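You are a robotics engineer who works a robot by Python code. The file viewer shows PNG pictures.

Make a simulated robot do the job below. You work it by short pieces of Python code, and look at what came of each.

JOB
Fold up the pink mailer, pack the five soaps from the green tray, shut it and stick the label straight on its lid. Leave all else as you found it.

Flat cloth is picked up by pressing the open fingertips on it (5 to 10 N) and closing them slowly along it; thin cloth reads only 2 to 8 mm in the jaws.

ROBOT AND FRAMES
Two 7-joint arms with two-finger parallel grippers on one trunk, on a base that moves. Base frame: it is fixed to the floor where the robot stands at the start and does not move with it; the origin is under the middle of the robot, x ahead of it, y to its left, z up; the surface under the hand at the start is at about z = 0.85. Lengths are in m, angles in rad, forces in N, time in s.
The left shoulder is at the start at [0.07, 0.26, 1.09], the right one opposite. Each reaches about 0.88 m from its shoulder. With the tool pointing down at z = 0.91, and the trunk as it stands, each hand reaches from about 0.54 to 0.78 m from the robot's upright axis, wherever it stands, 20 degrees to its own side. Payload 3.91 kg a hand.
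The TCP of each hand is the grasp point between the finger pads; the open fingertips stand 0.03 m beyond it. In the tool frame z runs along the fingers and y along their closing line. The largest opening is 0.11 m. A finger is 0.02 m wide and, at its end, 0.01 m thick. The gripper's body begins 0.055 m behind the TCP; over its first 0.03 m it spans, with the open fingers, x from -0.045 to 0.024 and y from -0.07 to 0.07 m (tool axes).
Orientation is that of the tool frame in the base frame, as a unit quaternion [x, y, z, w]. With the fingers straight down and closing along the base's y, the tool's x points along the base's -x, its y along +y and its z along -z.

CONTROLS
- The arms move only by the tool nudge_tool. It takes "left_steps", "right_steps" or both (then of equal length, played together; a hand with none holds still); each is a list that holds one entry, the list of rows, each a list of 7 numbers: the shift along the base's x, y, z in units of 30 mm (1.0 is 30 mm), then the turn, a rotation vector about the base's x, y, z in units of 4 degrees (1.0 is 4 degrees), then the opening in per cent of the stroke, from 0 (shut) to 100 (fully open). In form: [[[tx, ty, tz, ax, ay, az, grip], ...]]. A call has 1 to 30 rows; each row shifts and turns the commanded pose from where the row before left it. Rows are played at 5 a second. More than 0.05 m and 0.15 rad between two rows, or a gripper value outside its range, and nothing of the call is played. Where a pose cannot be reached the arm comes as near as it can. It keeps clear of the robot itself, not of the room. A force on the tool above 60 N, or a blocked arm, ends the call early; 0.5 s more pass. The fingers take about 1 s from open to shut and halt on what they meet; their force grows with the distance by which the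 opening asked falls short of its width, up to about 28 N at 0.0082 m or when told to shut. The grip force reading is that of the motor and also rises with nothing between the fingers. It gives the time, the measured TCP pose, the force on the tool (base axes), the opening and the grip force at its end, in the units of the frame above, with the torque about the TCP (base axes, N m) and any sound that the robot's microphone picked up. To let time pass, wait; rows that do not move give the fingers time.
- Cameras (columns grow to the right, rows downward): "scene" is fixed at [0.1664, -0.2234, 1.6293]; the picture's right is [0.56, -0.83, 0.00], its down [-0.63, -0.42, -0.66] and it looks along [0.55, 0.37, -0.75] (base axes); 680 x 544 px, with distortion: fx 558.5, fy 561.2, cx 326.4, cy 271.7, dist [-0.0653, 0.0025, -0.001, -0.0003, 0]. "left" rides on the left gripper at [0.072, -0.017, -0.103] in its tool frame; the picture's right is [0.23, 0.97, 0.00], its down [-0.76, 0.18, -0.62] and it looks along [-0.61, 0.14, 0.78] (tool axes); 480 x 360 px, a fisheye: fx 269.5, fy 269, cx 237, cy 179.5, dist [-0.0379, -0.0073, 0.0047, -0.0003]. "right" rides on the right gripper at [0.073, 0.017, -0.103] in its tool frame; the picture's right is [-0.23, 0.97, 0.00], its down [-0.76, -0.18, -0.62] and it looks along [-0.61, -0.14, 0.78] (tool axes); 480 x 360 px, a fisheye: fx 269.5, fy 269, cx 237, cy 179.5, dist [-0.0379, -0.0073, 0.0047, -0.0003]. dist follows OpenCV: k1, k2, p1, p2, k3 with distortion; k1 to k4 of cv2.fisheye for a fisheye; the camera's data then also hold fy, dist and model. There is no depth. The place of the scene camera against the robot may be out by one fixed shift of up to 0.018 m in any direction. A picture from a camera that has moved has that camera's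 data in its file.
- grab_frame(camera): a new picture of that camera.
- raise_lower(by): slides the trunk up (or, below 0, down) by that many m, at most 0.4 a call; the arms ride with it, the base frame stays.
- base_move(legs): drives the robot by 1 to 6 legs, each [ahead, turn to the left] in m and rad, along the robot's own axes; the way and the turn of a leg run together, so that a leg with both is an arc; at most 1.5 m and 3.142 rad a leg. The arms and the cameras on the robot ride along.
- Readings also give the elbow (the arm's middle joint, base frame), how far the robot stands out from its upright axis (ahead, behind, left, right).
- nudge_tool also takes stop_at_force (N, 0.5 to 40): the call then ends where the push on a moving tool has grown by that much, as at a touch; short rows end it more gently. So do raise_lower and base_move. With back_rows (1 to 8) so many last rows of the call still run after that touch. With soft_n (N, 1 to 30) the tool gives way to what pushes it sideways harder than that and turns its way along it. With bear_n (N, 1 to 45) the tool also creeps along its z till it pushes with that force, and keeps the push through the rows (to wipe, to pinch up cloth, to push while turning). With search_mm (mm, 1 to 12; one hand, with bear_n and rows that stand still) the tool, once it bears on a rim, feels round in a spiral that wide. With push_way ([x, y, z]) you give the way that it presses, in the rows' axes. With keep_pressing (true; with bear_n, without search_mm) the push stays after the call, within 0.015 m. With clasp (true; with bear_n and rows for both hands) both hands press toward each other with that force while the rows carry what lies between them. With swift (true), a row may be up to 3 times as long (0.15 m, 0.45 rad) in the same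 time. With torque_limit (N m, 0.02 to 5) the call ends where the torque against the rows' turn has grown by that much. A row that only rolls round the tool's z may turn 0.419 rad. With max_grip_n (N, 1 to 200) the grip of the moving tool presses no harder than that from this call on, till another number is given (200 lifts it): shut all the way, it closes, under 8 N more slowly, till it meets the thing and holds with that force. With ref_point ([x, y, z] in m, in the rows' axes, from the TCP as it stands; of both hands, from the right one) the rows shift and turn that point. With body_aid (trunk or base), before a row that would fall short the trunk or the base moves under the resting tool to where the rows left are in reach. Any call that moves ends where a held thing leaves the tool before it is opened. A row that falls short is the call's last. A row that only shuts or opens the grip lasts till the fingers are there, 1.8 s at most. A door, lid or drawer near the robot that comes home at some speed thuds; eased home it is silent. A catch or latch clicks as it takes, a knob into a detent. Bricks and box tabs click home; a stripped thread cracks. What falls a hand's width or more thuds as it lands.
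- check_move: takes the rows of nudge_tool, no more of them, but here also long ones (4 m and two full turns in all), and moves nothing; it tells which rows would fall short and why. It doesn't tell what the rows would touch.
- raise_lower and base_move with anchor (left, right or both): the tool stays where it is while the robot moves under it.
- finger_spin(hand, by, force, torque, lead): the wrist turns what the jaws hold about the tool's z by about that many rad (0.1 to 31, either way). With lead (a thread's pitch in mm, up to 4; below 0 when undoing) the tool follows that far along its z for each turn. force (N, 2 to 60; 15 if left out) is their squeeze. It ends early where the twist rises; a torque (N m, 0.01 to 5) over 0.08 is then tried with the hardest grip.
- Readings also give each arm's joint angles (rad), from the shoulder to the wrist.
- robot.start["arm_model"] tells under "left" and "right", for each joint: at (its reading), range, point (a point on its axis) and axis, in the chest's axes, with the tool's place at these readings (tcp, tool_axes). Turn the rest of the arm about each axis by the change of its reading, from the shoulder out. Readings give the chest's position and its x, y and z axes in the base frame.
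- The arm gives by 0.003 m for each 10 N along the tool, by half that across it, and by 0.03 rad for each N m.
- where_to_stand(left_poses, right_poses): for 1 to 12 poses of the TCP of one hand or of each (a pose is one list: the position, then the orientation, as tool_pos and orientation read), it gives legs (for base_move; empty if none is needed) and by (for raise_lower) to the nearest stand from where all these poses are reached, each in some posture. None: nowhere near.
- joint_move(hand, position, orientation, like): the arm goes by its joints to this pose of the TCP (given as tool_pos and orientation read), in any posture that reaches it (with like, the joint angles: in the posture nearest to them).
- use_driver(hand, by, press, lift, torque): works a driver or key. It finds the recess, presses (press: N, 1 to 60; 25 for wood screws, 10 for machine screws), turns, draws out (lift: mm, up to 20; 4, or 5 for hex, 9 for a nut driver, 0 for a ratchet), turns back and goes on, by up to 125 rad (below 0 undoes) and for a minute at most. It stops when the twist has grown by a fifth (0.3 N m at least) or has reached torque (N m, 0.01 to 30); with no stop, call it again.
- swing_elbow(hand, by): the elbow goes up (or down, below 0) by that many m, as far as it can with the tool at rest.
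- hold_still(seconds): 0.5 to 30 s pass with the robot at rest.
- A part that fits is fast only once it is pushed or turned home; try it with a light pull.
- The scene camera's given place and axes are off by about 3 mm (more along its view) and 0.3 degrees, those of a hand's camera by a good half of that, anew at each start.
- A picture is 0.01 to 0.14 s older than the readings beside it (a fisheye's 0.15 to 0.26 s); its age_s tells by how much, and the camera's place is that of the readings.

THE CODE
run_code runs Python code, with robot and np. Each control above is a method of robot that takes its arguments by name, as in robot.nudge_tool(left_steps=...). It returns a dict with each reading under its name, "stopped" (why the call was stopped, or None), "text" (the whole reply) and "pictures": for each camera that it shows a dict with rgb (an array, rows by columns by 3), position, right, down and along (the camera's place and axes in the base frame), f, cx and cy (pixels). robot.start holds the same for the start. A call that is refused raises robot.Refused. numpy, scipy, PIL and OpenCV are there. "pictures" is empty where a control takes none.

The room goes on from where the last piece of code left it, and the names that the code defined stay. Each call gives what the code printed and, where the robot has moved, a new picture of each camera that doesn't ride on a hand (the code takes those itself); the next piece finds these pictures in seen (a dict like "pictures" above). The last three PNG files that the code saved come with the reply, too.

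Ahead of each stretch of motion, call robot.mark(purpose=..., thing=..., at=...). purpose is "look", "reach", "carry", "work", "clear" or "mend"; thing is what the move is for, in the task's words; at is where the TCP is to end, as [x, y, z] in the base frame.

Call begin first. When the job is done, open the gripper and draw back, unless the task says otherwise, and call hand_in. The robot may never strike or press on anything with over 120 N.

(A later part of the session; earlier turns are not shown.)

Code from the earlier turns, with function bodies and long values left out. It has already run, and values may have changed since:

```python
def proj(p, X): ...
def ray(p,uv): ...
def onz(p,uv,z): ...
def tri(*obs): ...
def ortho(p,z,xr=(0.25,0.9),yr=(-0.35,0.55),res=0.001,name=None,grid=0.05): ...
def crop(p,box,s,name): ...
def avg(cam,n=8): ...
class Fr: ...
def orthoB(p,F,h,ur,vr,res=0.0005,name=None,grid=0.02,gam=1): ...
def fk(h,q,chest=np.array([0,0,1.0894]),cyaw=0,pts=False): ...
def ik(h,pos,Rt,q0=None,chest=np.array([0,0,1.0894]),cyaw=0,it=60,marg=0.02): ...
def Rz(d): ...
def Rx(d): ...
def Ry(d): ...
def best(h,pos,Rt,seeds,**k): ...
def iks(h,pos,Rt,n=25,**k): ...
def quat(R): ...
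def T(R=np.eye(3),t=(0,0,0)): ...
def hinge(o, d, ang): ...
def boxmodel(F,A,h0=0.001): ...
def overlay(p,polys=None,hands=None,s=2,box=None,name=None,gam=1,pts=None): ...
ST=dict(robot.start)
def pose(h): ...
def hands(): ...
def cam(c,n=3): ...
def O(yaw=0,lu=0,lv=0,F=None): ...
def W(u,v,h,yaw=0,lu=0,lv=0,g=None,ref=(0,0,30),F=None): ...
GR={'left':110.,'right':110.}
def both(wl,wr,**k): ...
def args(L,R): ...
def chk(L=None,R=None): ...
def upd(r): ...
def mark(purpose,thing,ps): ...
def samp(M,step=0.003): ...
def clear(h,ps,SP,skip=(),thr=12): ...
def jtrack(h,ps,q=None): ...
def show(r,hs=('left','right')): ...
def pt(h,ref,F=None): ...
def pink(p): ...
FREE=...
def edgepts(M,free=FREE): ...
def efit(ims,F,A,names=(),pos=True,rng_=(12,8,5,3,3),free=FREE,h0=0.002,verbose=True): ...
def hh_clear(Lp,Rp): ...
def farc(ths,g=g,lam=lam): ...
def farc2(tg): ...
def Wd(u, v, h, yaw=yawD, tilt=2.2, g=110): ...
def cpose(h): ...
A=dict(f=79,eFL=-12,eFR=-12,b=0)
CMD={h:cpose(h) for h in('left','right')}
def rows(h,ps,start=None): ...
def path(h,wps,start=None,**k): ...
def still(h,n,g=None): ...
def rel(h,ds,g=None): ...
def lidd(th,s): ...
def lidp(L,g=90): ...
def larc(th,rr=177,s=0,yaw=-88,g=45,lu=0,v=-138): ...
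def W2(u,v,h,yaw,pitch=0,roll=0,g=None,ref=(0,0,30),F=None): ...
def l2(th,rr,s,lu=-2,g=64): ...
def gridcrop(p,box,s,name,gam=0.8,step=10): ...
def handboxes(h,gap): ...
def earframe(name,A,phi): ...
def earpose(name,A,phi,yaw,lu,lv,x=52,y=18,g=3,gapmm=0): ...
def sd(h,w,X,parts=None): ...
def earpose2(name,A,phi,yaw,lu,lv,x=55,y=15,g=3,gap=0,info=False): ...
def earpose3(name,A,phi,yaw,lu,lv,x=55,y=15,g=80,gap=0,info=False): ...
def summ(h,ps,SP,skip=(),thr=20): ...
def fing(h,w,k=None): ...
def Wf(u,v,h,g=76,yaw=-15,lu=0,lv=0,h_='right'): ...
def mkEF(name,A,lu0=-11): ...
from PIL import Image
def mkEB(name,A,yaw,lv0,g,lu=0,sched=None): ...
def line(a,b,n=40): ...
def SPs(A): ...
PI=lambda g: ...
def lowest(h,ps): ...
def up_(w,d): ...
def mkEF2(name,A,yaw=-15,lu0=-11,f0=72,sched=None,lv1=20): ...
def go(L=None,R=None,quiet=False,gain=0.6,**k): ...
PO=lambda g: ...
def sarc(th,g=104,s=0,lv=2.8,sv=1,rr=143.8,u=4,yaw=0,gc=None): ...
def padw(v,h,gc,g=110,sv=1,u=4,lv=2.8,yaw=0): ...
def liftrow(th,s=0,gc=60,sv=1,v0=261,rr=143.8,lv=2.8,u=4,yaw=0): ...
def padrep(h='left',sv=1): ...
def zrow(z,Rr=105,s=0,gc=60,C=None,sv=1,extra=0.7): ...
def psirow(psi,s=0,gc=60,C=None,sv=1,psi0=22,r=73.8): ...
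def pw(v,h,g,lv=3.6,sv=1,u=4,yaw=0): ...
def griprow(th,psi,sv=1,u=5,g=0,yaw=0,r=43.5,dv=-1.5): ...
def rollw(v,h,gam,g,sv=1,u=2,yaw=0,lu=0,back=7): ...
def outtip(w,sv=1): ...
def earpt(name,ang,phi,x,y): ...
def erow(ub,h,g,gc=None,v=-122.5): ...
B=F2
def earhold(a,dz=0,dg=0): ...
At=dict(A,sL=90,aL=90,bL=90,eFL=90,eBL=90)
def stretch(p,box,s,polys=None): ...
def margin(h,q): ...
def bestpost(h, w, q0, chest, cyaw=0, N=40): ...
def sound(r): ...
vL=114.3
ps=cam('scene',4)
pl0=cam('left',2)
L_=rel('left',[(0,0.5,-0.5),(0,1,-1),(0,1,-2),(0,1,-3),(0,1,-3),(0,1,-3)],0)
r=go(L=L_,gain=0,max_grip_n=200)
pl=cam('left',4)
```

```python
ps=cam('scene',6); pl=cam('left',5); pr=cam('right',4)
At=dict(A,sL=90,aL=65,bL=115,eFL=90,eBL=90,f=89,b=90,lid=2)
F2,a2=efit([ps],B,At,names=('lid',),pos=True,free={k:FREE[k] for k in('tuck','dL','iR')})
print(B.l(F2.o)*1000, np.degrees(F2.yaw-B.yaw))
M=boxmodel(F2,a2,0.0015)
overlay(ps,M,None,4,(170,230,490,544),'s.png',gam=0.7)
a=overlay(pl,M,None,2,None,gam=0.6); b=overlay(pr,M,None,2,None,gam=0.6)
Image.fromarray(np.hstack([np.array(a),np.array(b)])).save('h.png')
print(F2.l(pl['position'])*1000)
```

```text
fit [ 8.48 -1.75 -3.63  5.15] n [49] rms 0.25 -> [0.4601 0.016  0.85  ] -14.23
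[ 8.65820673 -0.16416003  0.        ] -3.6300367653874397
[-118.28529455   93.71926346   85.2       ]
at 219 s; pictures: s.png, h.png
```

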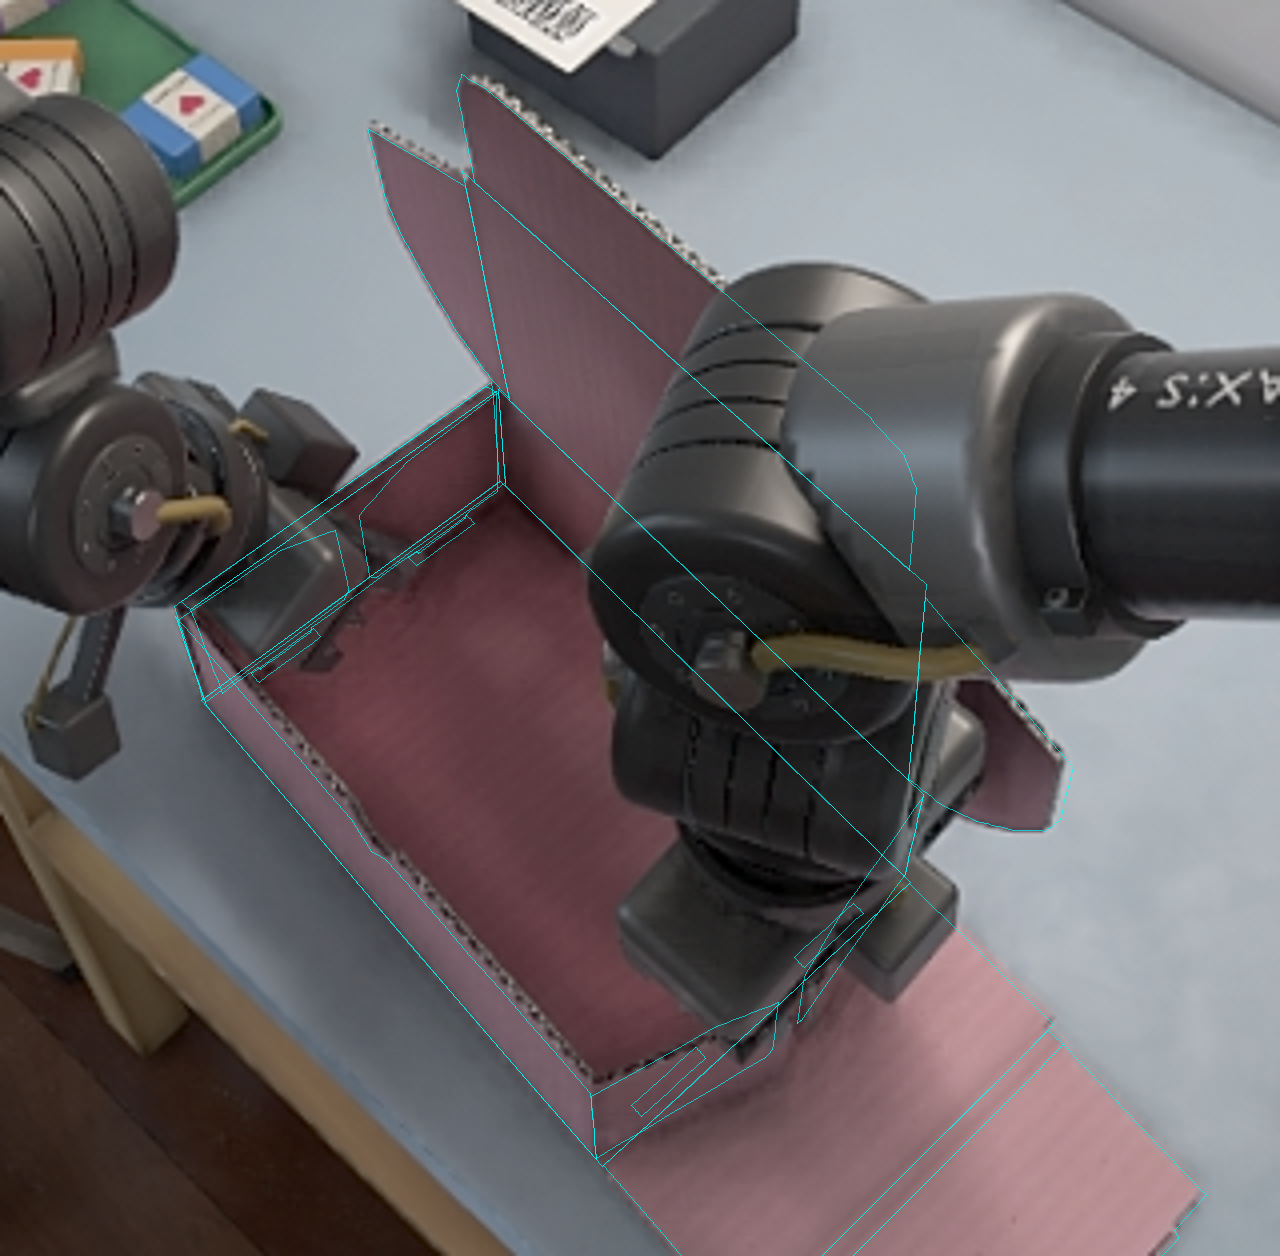

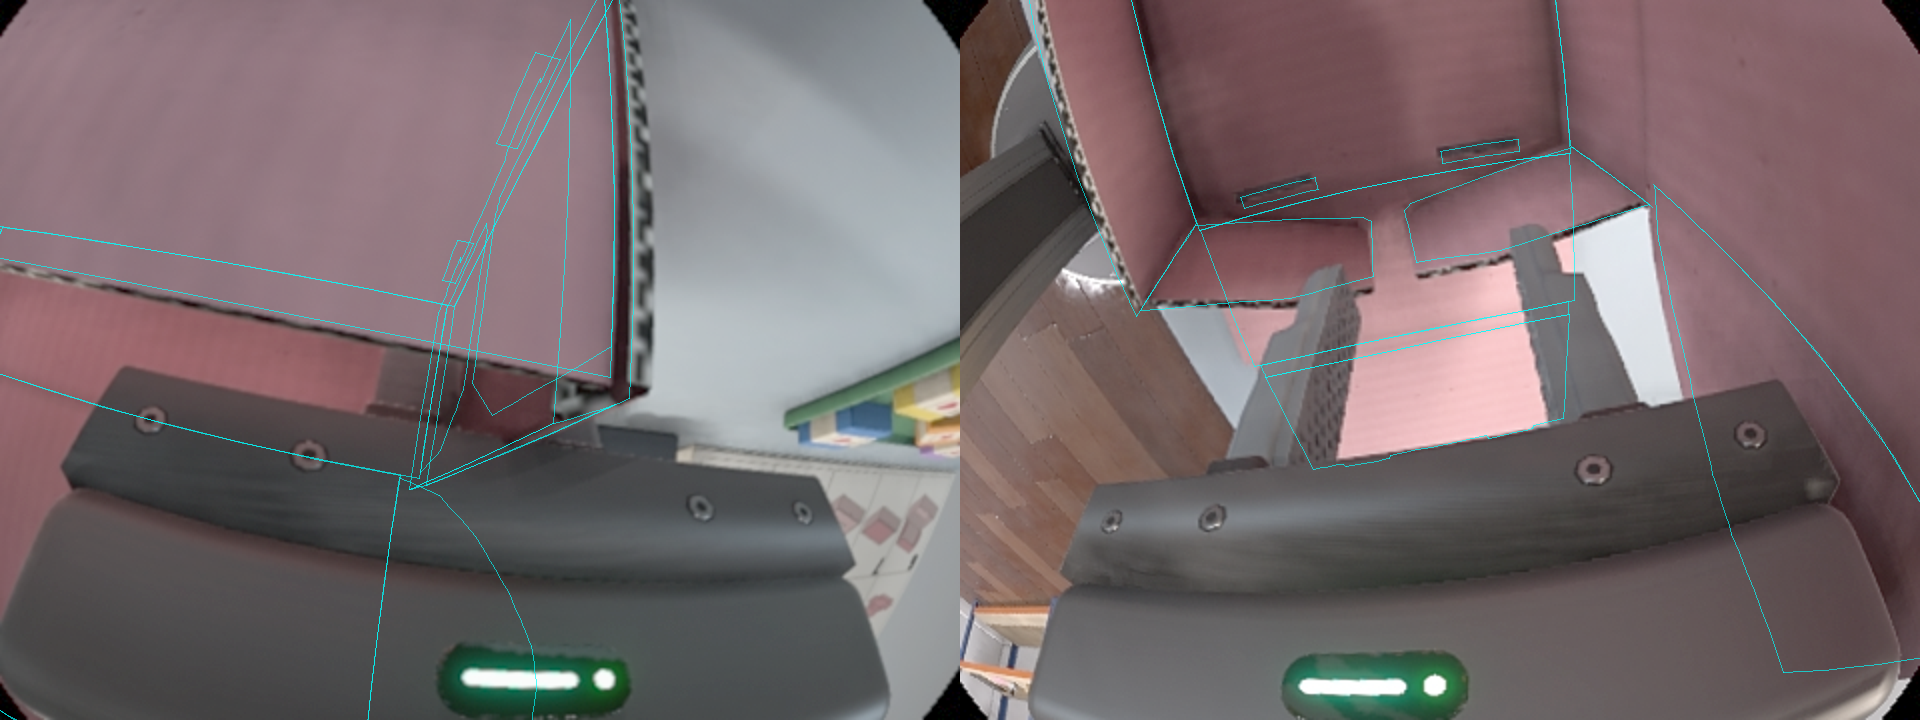

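```python
B=F2; A.update(f=91,b=90,lid=4,sL=90,aL=65,bL=115,eFL=90,eBL=90)
show(r)
tp=pt('left',(0,0,30)); 
wa=W(tp[0],tp[1]+0.5,16,0,35,-0.7,g=0)
L_=path('left',[wa],n=4,ease=False)+[wa]*3
assert 'every row' in chk(L=L_)['text']
mark('mend','press the left tabs of the pink mailer into their slots',L_)
r=go(L=L_,gain=0,max_grip_n=14); sound(r)
pl=cam('left',4)
overlay(pl,None,None,6,(200,90,360,240),'h.png',gam=0.6)
```

```text
L tip[ 16.7 114.3  14.6] yaw 1.4 lu 34.2 lv -0.5 gap 9.6 gf 22.5 F[-0.2  5.3 36.7] T[-0.51  1.14 -0.66] q[ 1.32  0.42 -1.94  2.   -0.98 -0.96  2.73]
R tip[  10.9 -125.9   62. ] yaw -85.7 lu 7.8 lv -0.6 gap 46.0 gf 0.1 F[ 1.3 -1.   5.8] T[ 0.01  0.11 -0.01] q[ 1.73  0.14 -2.19  2.02 -1.02 -0.22 -1.16]
  | left_mean force: [0.11, 4.93, 35.25]
  | right_mean force: [1.42, -1.14, 5.94]
t 218.5 chest z 1.299
check 7 rows: every row is in reach
left vs plan [-0.5 -0.7 -0. ]
L tip[ 15.9 114.4  15.8] yaw 0.1 lu 34.0 lv -0.8 gap 9.1 gf 12.8 F[0.9 1.6 0.8] T[-0.17  0.51  0.06] q[ 1.32  0.42 -1.94  2.01 -1.   -0.97  2.74]
R tip[  11.8 -123.3   62.7] yaw -85.6 lu 7.4 lv -0.6 gap 46.6 gf 0.1 F[-0.4 -0.1  6.7] T[-0.01  0.21  0.01] q[ 1.73  0.14 -2.18  2.02 -1.02 -0.22 -1.16]
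  | left_mean force: [1.37, 1.5, 1.1]
  | right_mean force: [-0.53, -0.15, 6.49]
t 220.2 chest z 1.2986
extra: []
at 220 s; pictures: scene, h.png
```

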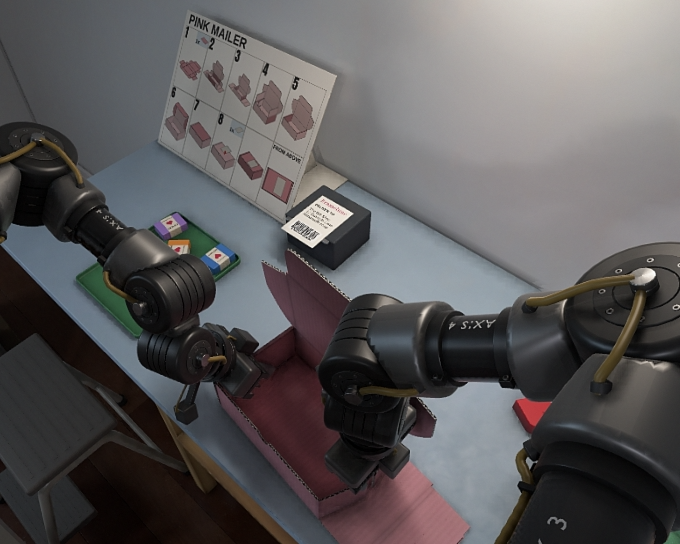

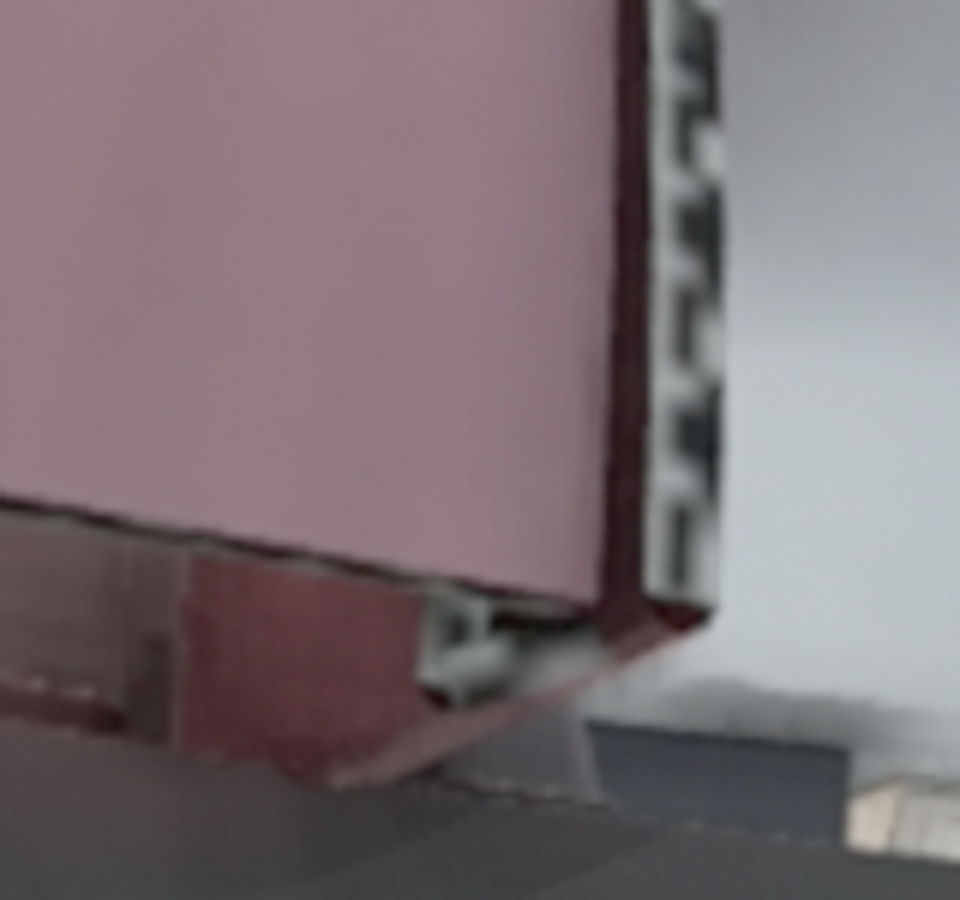

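```python
L_=rel('left',[(0,0,-4),(0,0,-8),(0,0,-12),(0,0,-15),(0,0,-17),(0,0,-17),(0,0,-17)],0)
mark('work','press the left tabs of the pink mailer into their slots',L_)
r=go(L=L_,gain=0); sound(r)
pl=cam('left',4)
overlay(pl,None,None,6,(200,90,360,240),'h.png',gam=0.6)
```

```text
left vs plan [ 2.2 -1.1  4.1]
L tip[ 15.5 114.3  13.4] yaw -0.1 lu 33.7 lv -0.5 gap 9.2 gf 12.6 F[ 0.8  4.6 42.3] T[-0.27  1.24 -0.17] q[ 1.31  0.43 -1.93  2.   -0.98 -0.96  2.7 ]
R tip[  10.7 -126.7   63.5] yaw -85.7 lu 7.8 lv -0.6 gap 45.8 gf 0.1 F[2.1 0.  6.1] T[-0.02  0.09  0.01] q[ 1.73  0.14 -2.19  2.02 -1.02 -0.22 -1.16]
  | left_mean force: [1.14, 3.15, 42.17]
  | right_mean force: [2.06, -0.92, 6.26]
t 221.6 chest z 1.2996
extra: []
at 222 s; pictures: scene, h.png
```

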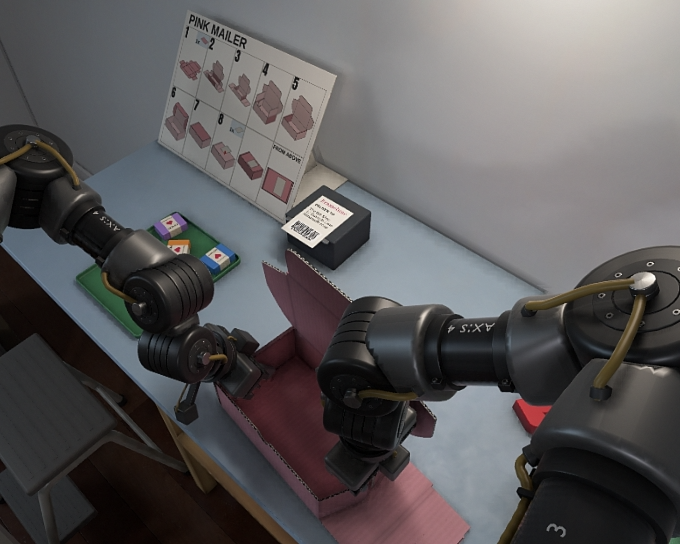

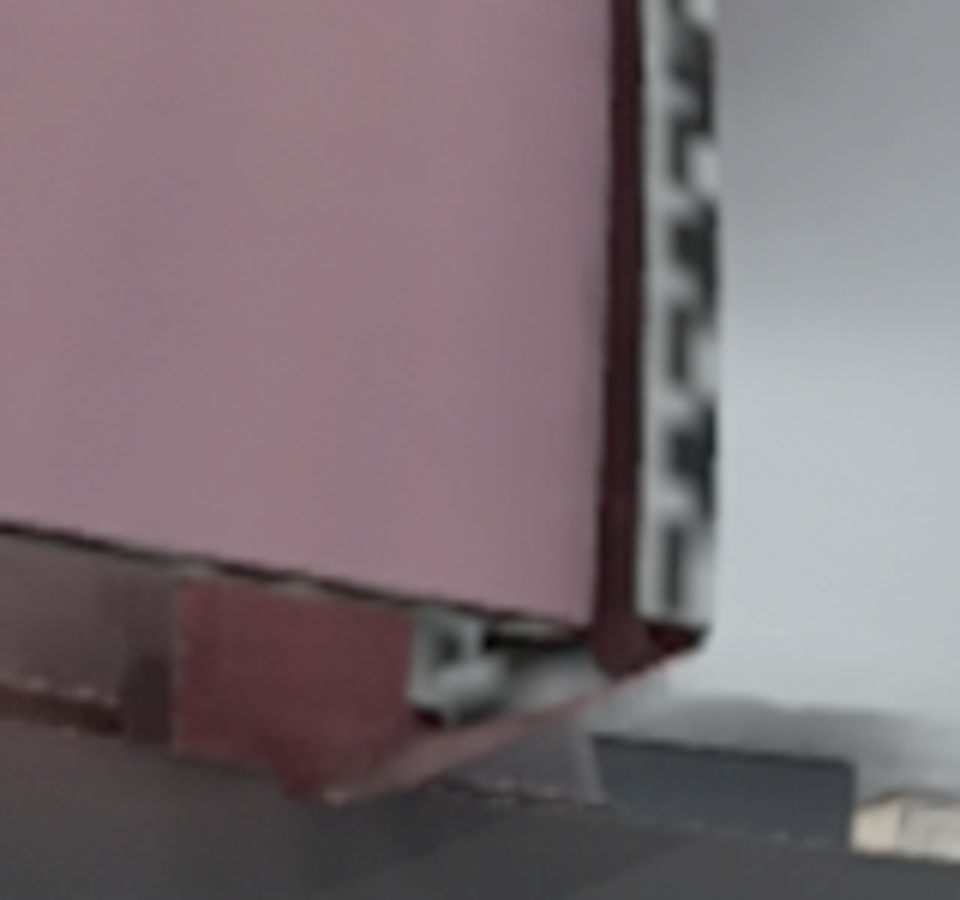

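```python
tp=pt('left',(0,0,30))
wa=W(16,114.3,14.5,0,35,0,g=0)
L_=path('left',[wa],n=3,ease=False)+[wa]*3
assert 'every row' in chk(L=L_)['text']
r=go(L=L_,gain=0,max_grip_n=4); sound(r)
pl=cam('left',4); ps=cam('scene',12)
overlay(pl,None,None,6,(200,90,360,240),'h.png',gam=0.6)
stretch(ps,(240,330,310,400),14).save('s.png')
```

```text
check 6 rows: every row is in reach
left vs plan [-1.3 -0.2  1.2]
L tip[ 14.5 114.3  16. ] yaw -0.0 lu 34.1 lv -0.3 gap 9.2 gf 3.5 F[2.  0.5 3.1] T[-0.04  0.41  0.04] q[ 1.31  0.43 -1.92  2.02 -0.99 -0.97  2.71]
R tip[  11.7 -125.6   63.7] yaw -85.6 lu 7.6 lv -0.6 gap 45.8 gf 0.1 F[-1.5 -0.4  7.2] T[0.01 0.01 0.02] q[ 1.73  0.14 -2.19  2.03 -1.02 -0.22 -1.15]
  | left_mean force: [1.99, 0.56, 3.51]
  | right_mean force: [-1.23, -0.79, 7.76]
t 222.9 chest z 1.2986
extra: []
at 223 s; pictures: scene, h.png, s.png
```

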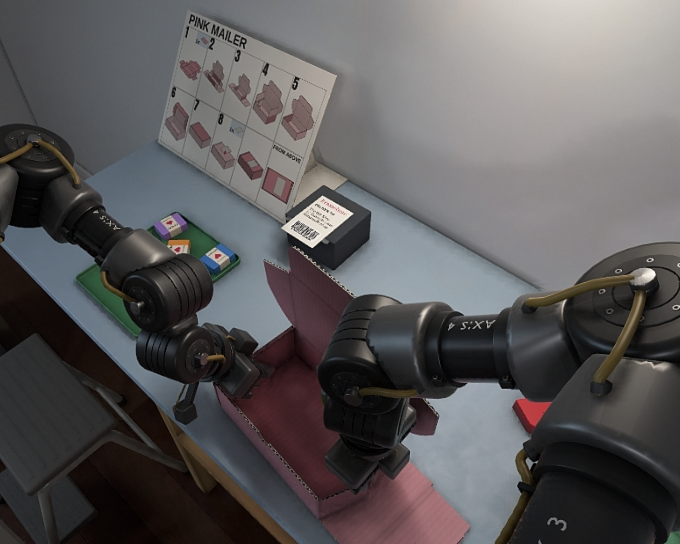

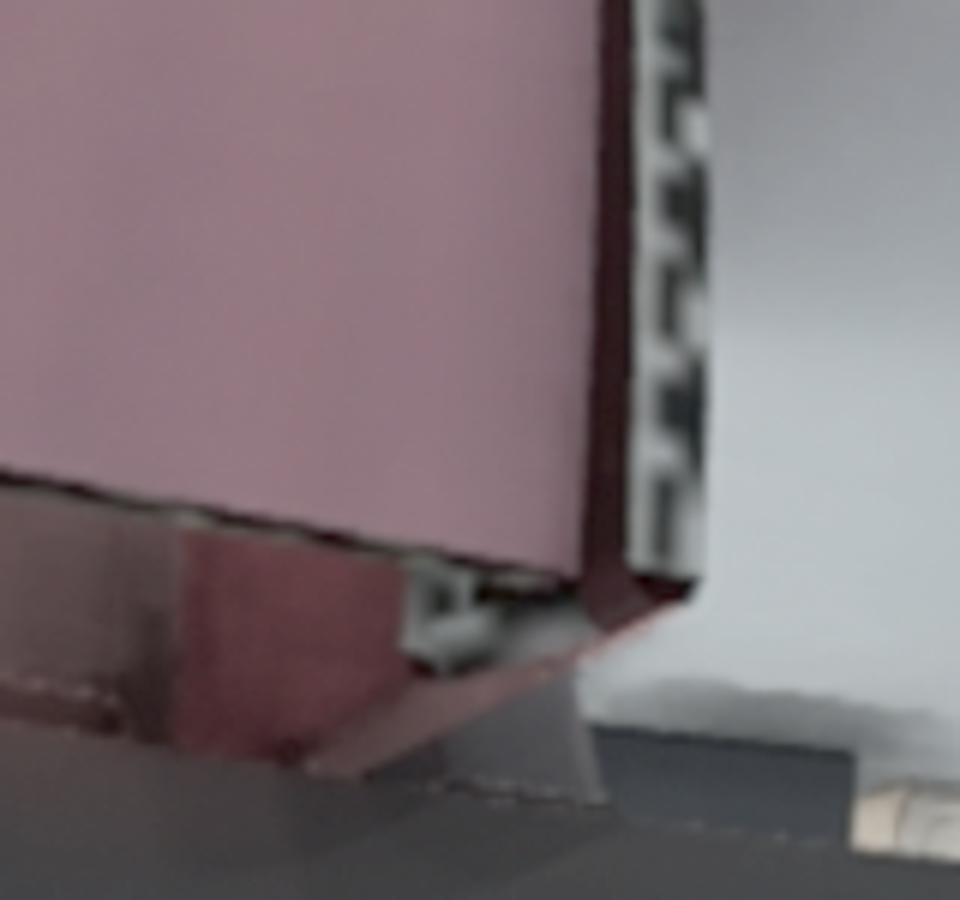

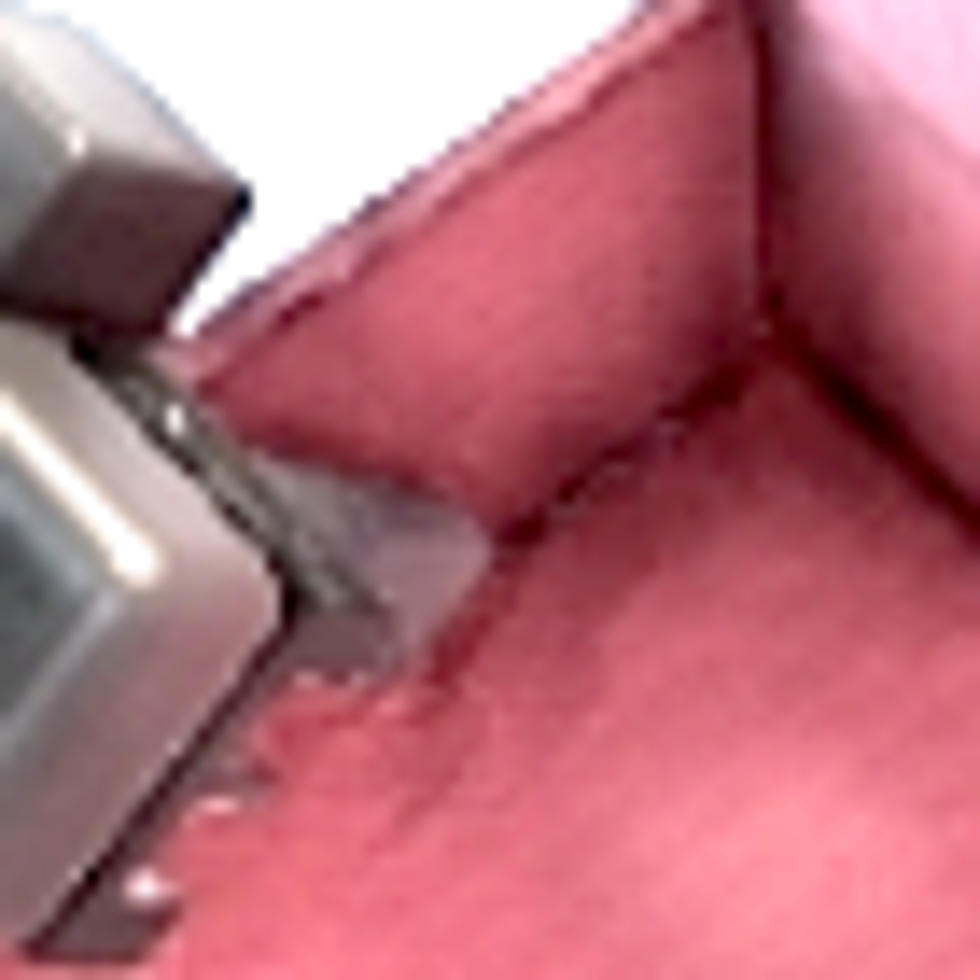

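```python
print([k for k in ST if not k.startswith(('left','right'))])
L_=still('left',4,14)
r=go(L=L_,gain=0,max_grip_n=200); sound(r)
pl=cam('left',4); ps=cam('scene',12)
overlay(pl,None,None,6,(200,90,360,240),'h.png',gam=0.6)
stretch(ps,(240,330,310,400),14).save('s.png')
```

```text
['stopped', 'text', 't', 'trunk travel left (down, up)', 'robot x, y, heading', 'stands out', 'chest position', 'chest axes', 'pictures', 'arm_model', 'stopped in row 11 (right hand)', 'stopped in row 2 (right hand)', 'stopped in row 8 (right hand)', 'stopped in row 5 (left hand)']
left vs plan [-0.6  0.4  0.7]
L tip[ 15.3 114.7  16.2] yaw 0.1 lu 34.4 lv 0.0 gap 14.5 gf 0.2 F[2.4 0.5 5.5] T[-0.06  0.35 -0.07] q[ 1.31  0.44 -1.92  2.02 -0.98 -0.98  2.7 ]
R tip[  11.7 -125.5   63.7] yaw -85.6 lu 7.6 lv -0.6 gap 45.8 gf 0.0 F[-0.7 -0.3  7.4] T[-0.02  0.08  0.02] q[ 1.73  0.14 -2.19  2.03 -1.02 -0.22 -1.15]
  | left_mean force: [2.04, 0.23, 4.4]
  | right_mean force: [-1.35, -0.66, 7.83]
t 224.1 chest z 1.2987
extra: []
at 224 s; pictures: scene, h.png, s.png
```

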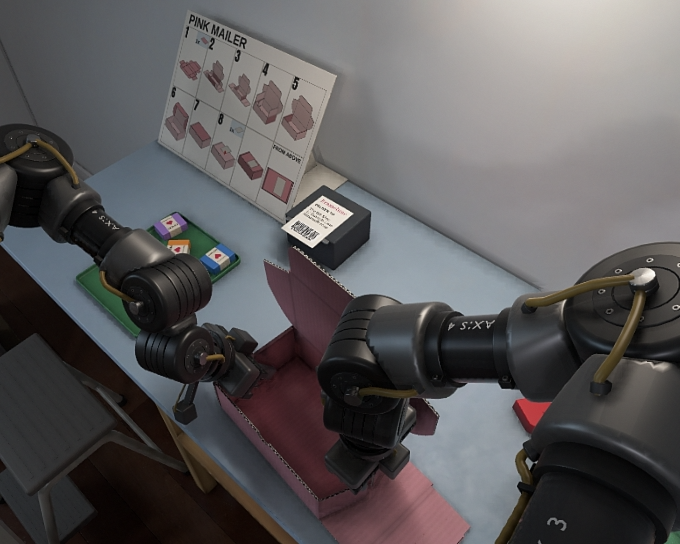

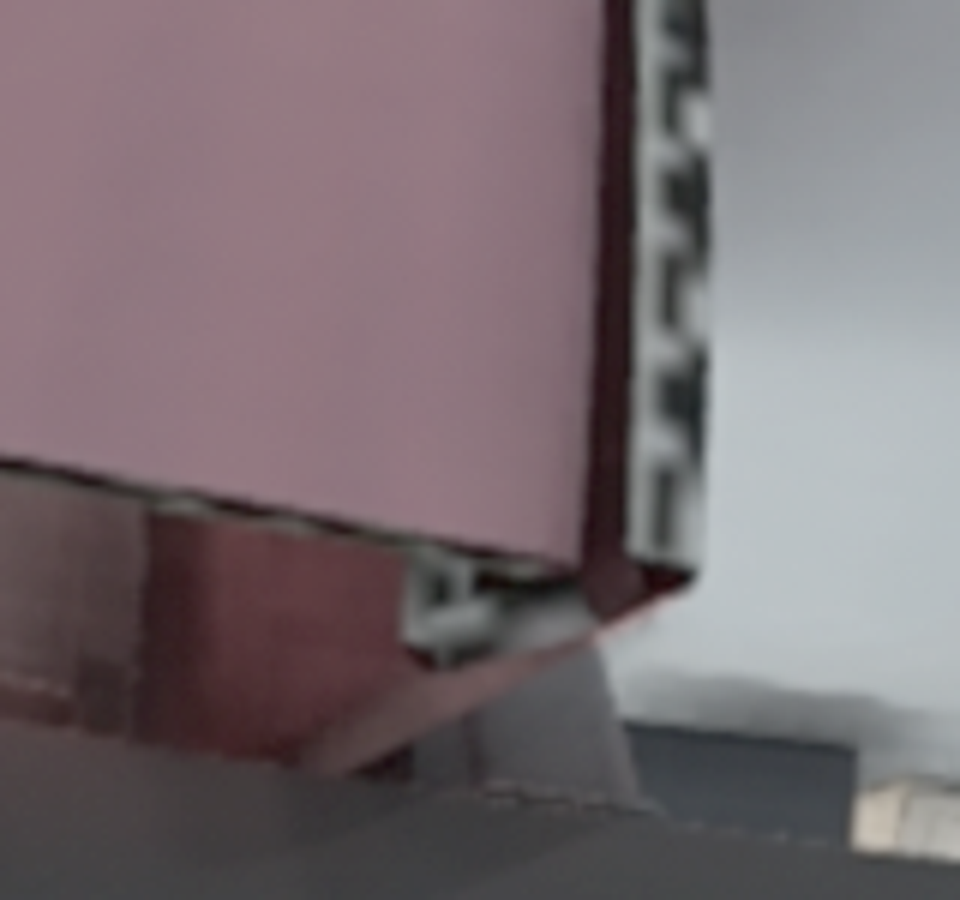

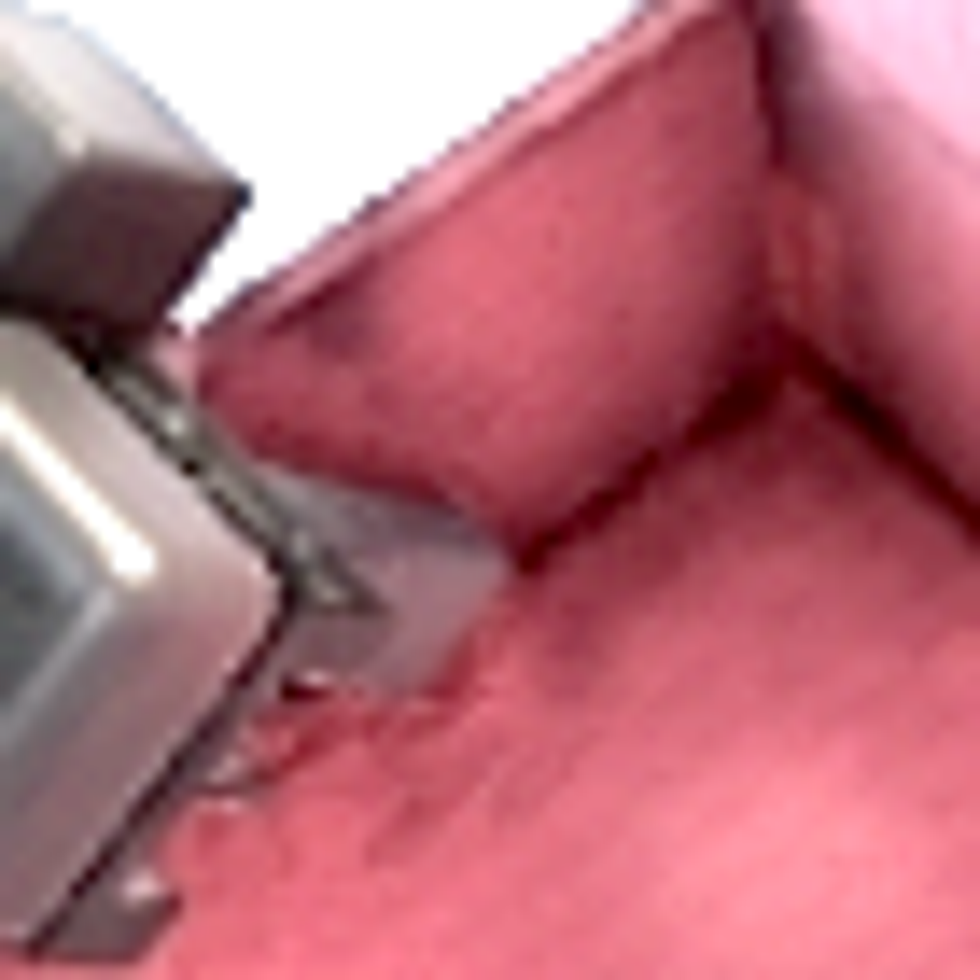

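```python
L_=rel('left',[(0,0,-3),(0,0,-6),(0,0,-6)],14)
r=go(L=L_,gain=0); sound(r); CMD['left']=L_[-1][:2]
L_=rel('left',[(0,0,-0.3),(0,0,-0.6),(0,0,-1),(0,0,-1.5),(0,0,-2),(0,0,-2),(0,0,-2)],0)
r=go(L=L_,gain=0,max_grip_n=6); sound(r); CMD['left']=L_[-1][:2]
pl=cam('left',4); ps=cam('scene',12)
overlay(pl,None,None,6,(200,90,360,240),'h.png',gam=0.6)
stretch(ps,(240,330,310,400),14).save('s.png')
```

```text
left vs plan [0.1 0.1 2.9]
L tip[ 14.6 114.6  15.6] yaw 0.2 lu 34.0 lv -0.1 gap 14.6 gf 0.0 F[ 1.1  1.1 18.2] T[-0.15  0.92 -0.12] q[ 1.31  0.44 -1.94  2.01 -0.95 -0.97  2.68]
R tip[  11.8 -125.7   63.6] yaw -85.7 lu 7.9 lv -0.6 gap 46.0 gf 0.0 F[ 0.7 -1.1  6.9] T[-0.04  0.04  0.01] q[ 1.73  0.14 -2.19  2.02 -1.02 -0.23 -1.16]
t 224.8 chest z 1.3017
extra: []
left vs plan [-0.2 -0.4  1.9]
L tip[ 13.4 114.4  14.2] yaw -0.2 lu 33.7 lv -0.3 gap 8.9 gf 11.1 F[-0.5  2.3 24.4] T[-0.13  0.97 -0.05] q[ 1.31  0.44 -1.94  2.   -0.96 -0.96  2.68]
R tip[  11.6 -125.9   63.6] yaw -85.7 lu 7.9 lv -0.5 gap 46.0 gf 0.1 F[1.3 0.9 7.2] T[0.02 0.   0.03] q[ 1.73  0.14 -2.19  2.02 -1.02 -0.23 -1.16]
  | left_mean force: [-0.27, 2.41, 24.09]
  | right_mean force: [1.29, -0.37, 7.07]
t 226.8 chest z 1.3016
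extra: []
at 227 s; pictures: scene, h.png, s.png
```

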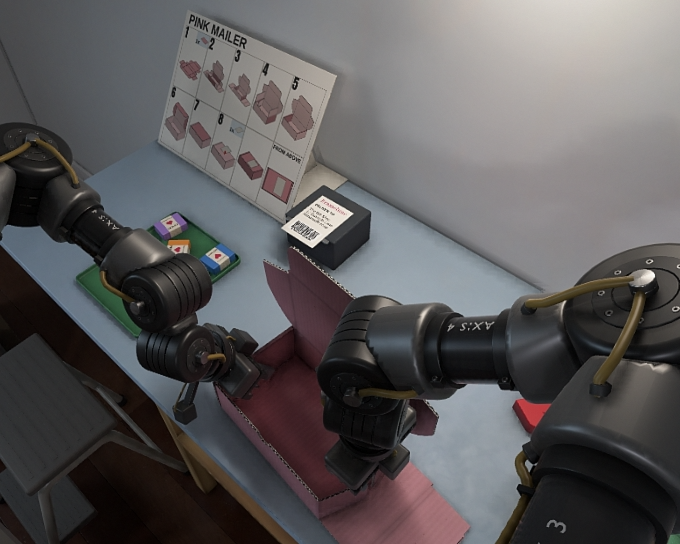

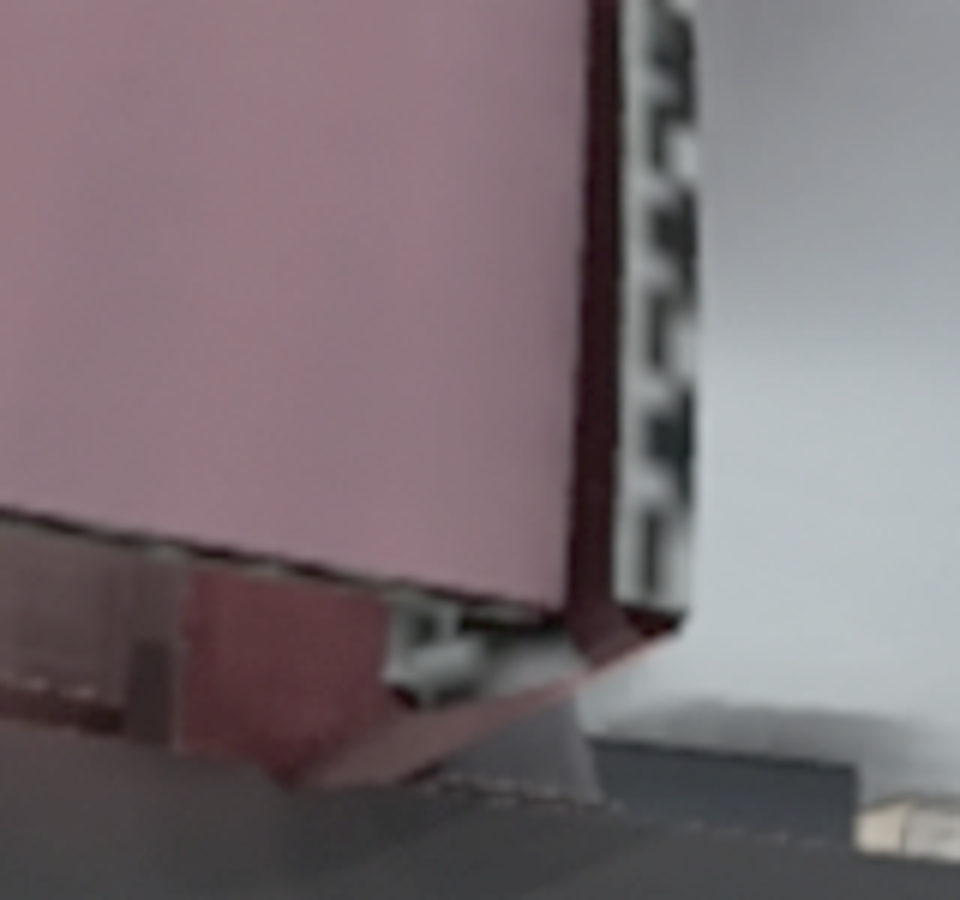

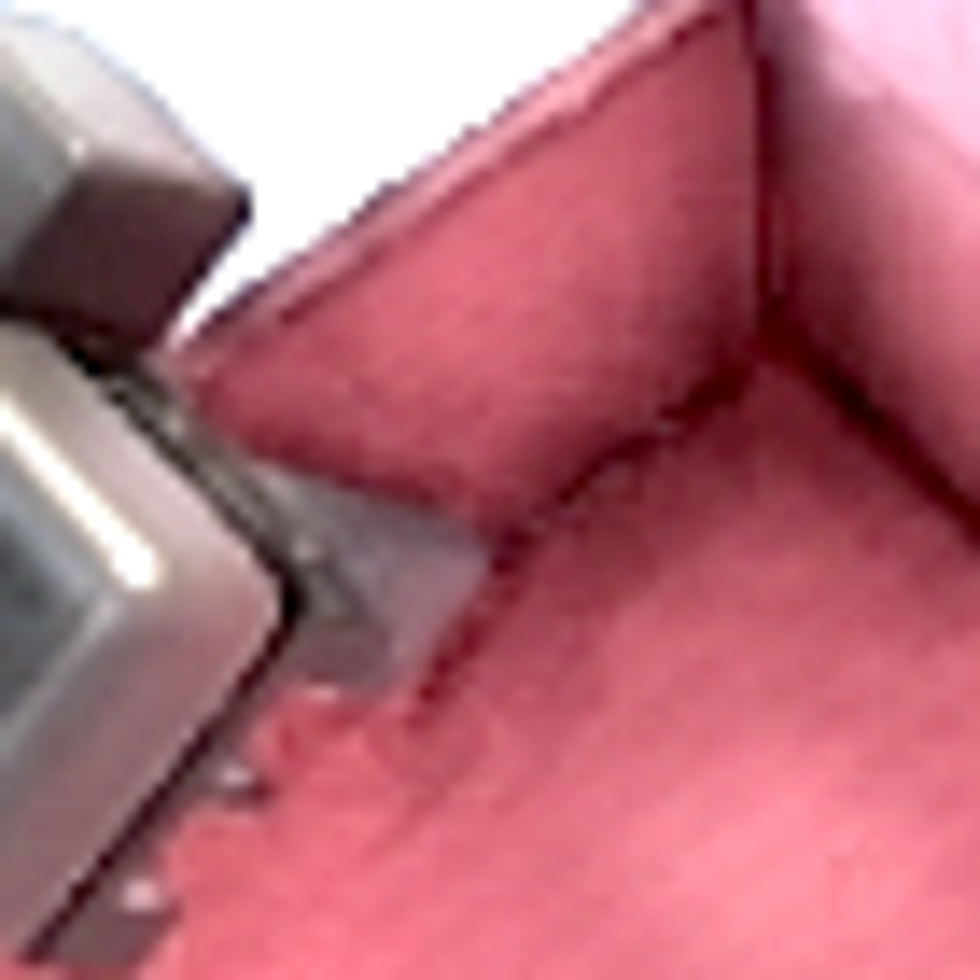

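```python
wa=W(15,114.4,19,0,35,0,g=14)
L_=path('left',[wa],n=3,ease=False); L_=[(p,R,14) for p,R,g in L_]+[wa]*3
tr_=pt('right',(0,0,30))
wr=W(tr_[0],tr_[1],tr_[2]+2.5,-85.7,5.5,-0.5,g=47)
R_=still('right',2)+path('right',[wr],n=3,ease=False)+[wr]
R_=[(p,R,GR['right']) for p,R,g in R_]
assert 'every row' in chk(L=L_,R=R_)['text']
mark('mend','press the left tabs of the pink mailer into their slots',L_)
r=go(L=L_,R=R_,gain=0,max_grip_n=200); sound(r)
pl=cam('left',4); ps=cam('scene',6); pr=cam('right',3)
overlay(pl,None,None,6,(200,90,360,240),'h.png',gam=0.6)
M=boxmodel(B,dict(A,f=90,b=90),0.0015)
overlay(ps,{k:M[k] for k in('f','b','aL','iL','lid','tuck')},None,4,(170,230,490,544),'s.png',gam=0.7)
```

```text
check 6 rows: every row is in reach
left vs plan [-1.6  0.3  1.6]
right vs plan [ 1.  -1.5  1.2]
L tip[ 13.2 114.8  20.5] yaw -0.1 lu 34.6 lv -0.2 gap 14.5 gf 0.7 F[-0.7  0.1  0.6] T[-0.01  0.02  0.  ] q[ 1.32  0.43 -1.93  2.04 -1.01 -0.99  2.74]
R tip[  12.6 -127.4   67.2] yaw -85.6 lu 5.6 lv -0.5 gap 46.1 gf 0.1 F[-0.7 -0.3 -0.8] T[-0.01  0.01  0.04] q[ 1.74  0.16 -2.18  2.02 -1.01 -0.18 -1.19]
t 229.0 chest z 1.2992
extra: []
at 229 s; pictures: scene, h.png, s.png
```

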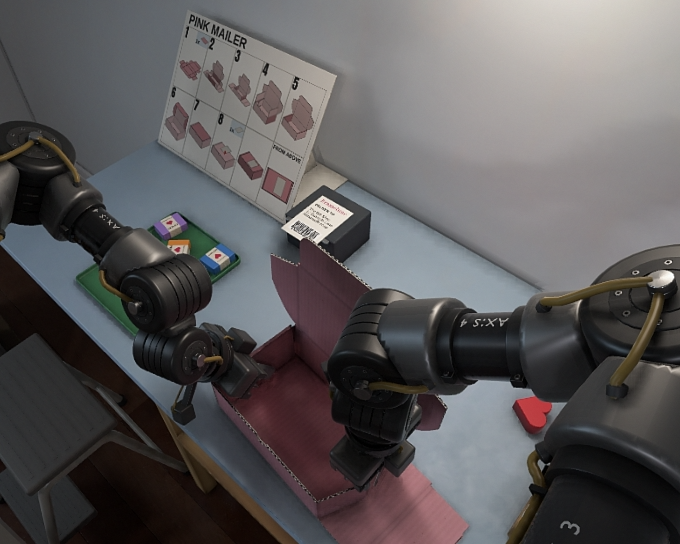

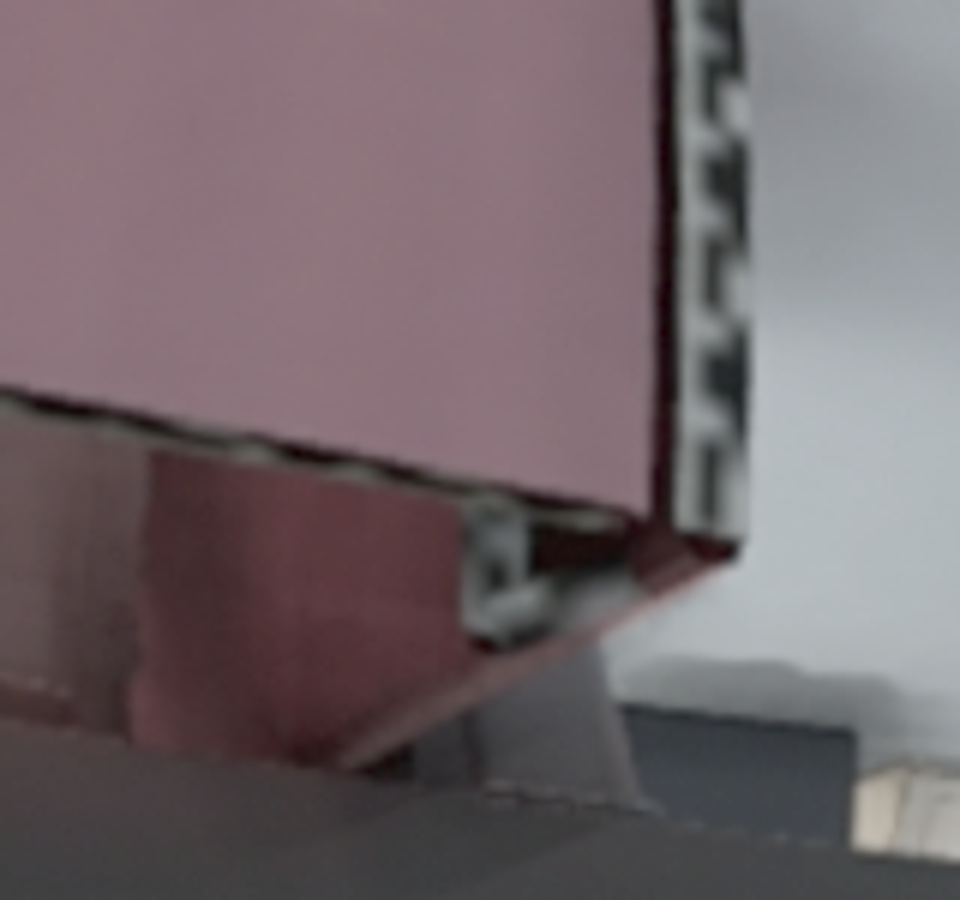

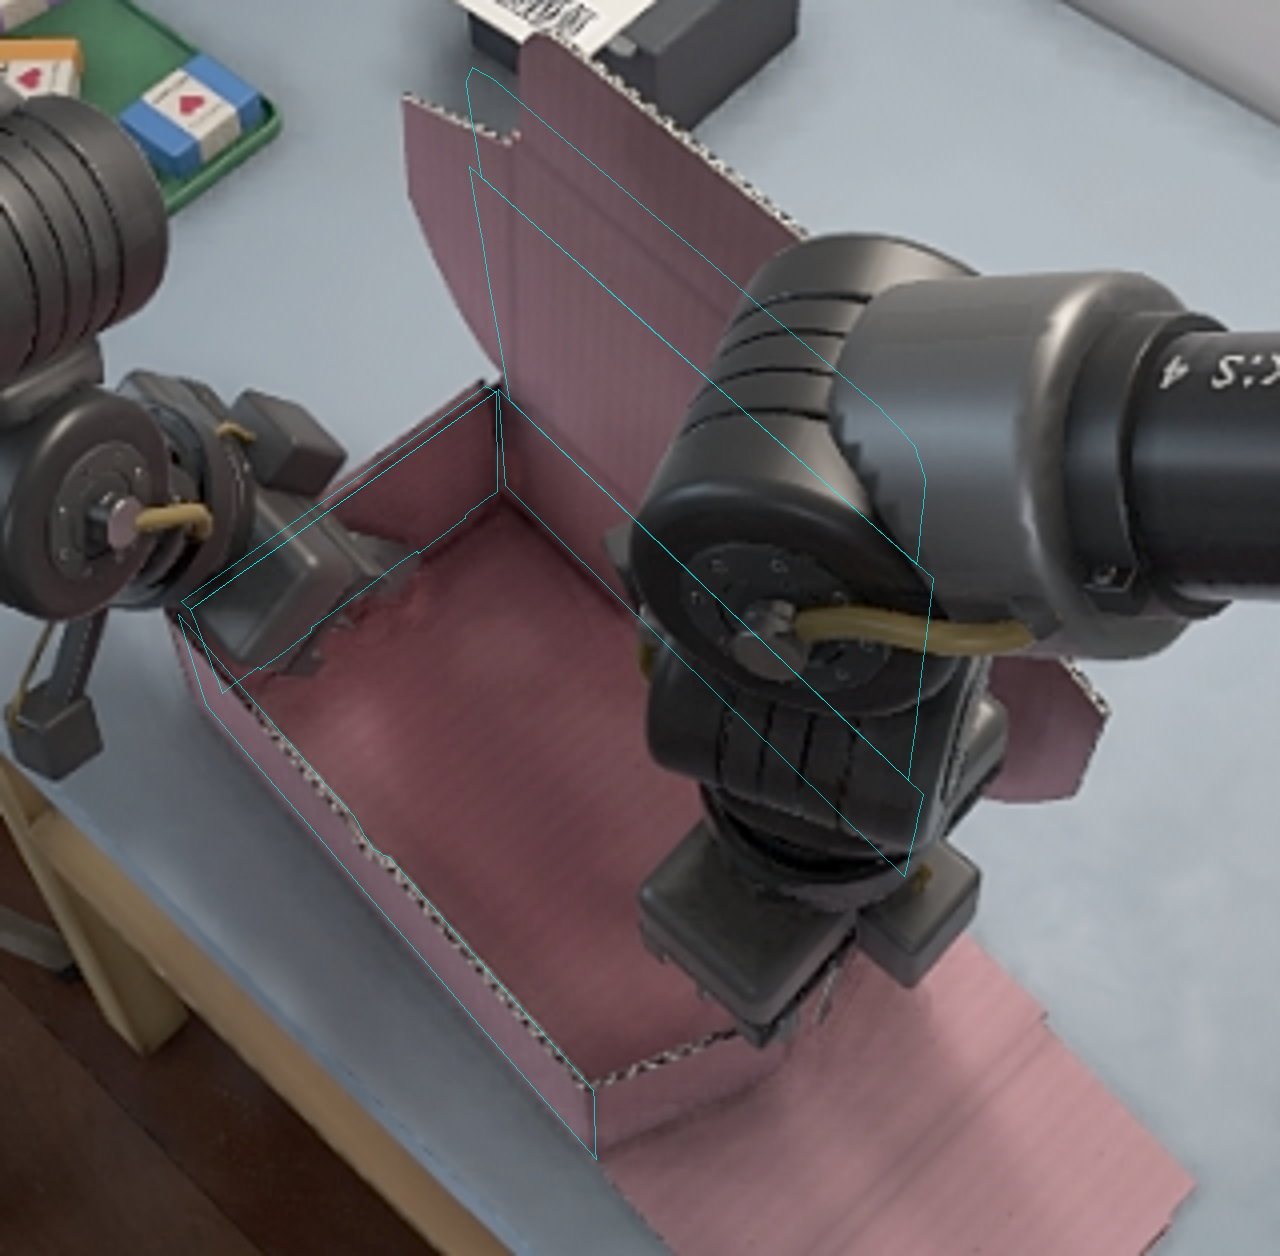

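```python
L_=rel('left',[(0.5,0,-2),(1,0,-4),(1,0,-6),(1,0,-8),(1,0,-10),(1,0,-12),(1,0,-14),(1,0,-14),(1,0,-14)],0)
mark('work','press the left tabs of the pink mailer into their slots',L_)
r=go(L=L_,gain=0,max_grip_n=7); sound(r); CMD['left']=L_[-1][:2]
pl=cam('left',4); ps=cam('scene',10)
overlay(pl,None,None,6,(200,90,360,240),'h.png',gam=0.6)
stretch(ps,(240,330,310,400),14).save('s.png')
```

```text
left vs plan [-1.2 -0.4  4.7]
L tip[ 12.  114.   17.5] yaw -0.0 lu 35.2 lv -0.2 gap 8.7 gf 18.4 F[-3.6 -0.3 29.9] T[0.06 0.25 0.02] q[ 1.3   0.44 -1.93  2.02 -0.97 -1.    2.69]
R tip[  11.2 -129.4   64.8] yaw -85.6 lu 5.8 lv -0.5 gap 46.1 gf 0.1 F[ 0.4  0.6 -0.1] T[0.   0.03 0.01] q[ 1.74  0.16 -2.18  2.01 -1.01 -0.18 -1.19]
  | left_mean force: [-2.87, 0.58, 30.94]
  | right_mean force: [0.29, 0.14, 0.02]
t 231.0 chest z 1.3
extra: []
at 231 s; pictures: scene, h.png, s.png
```

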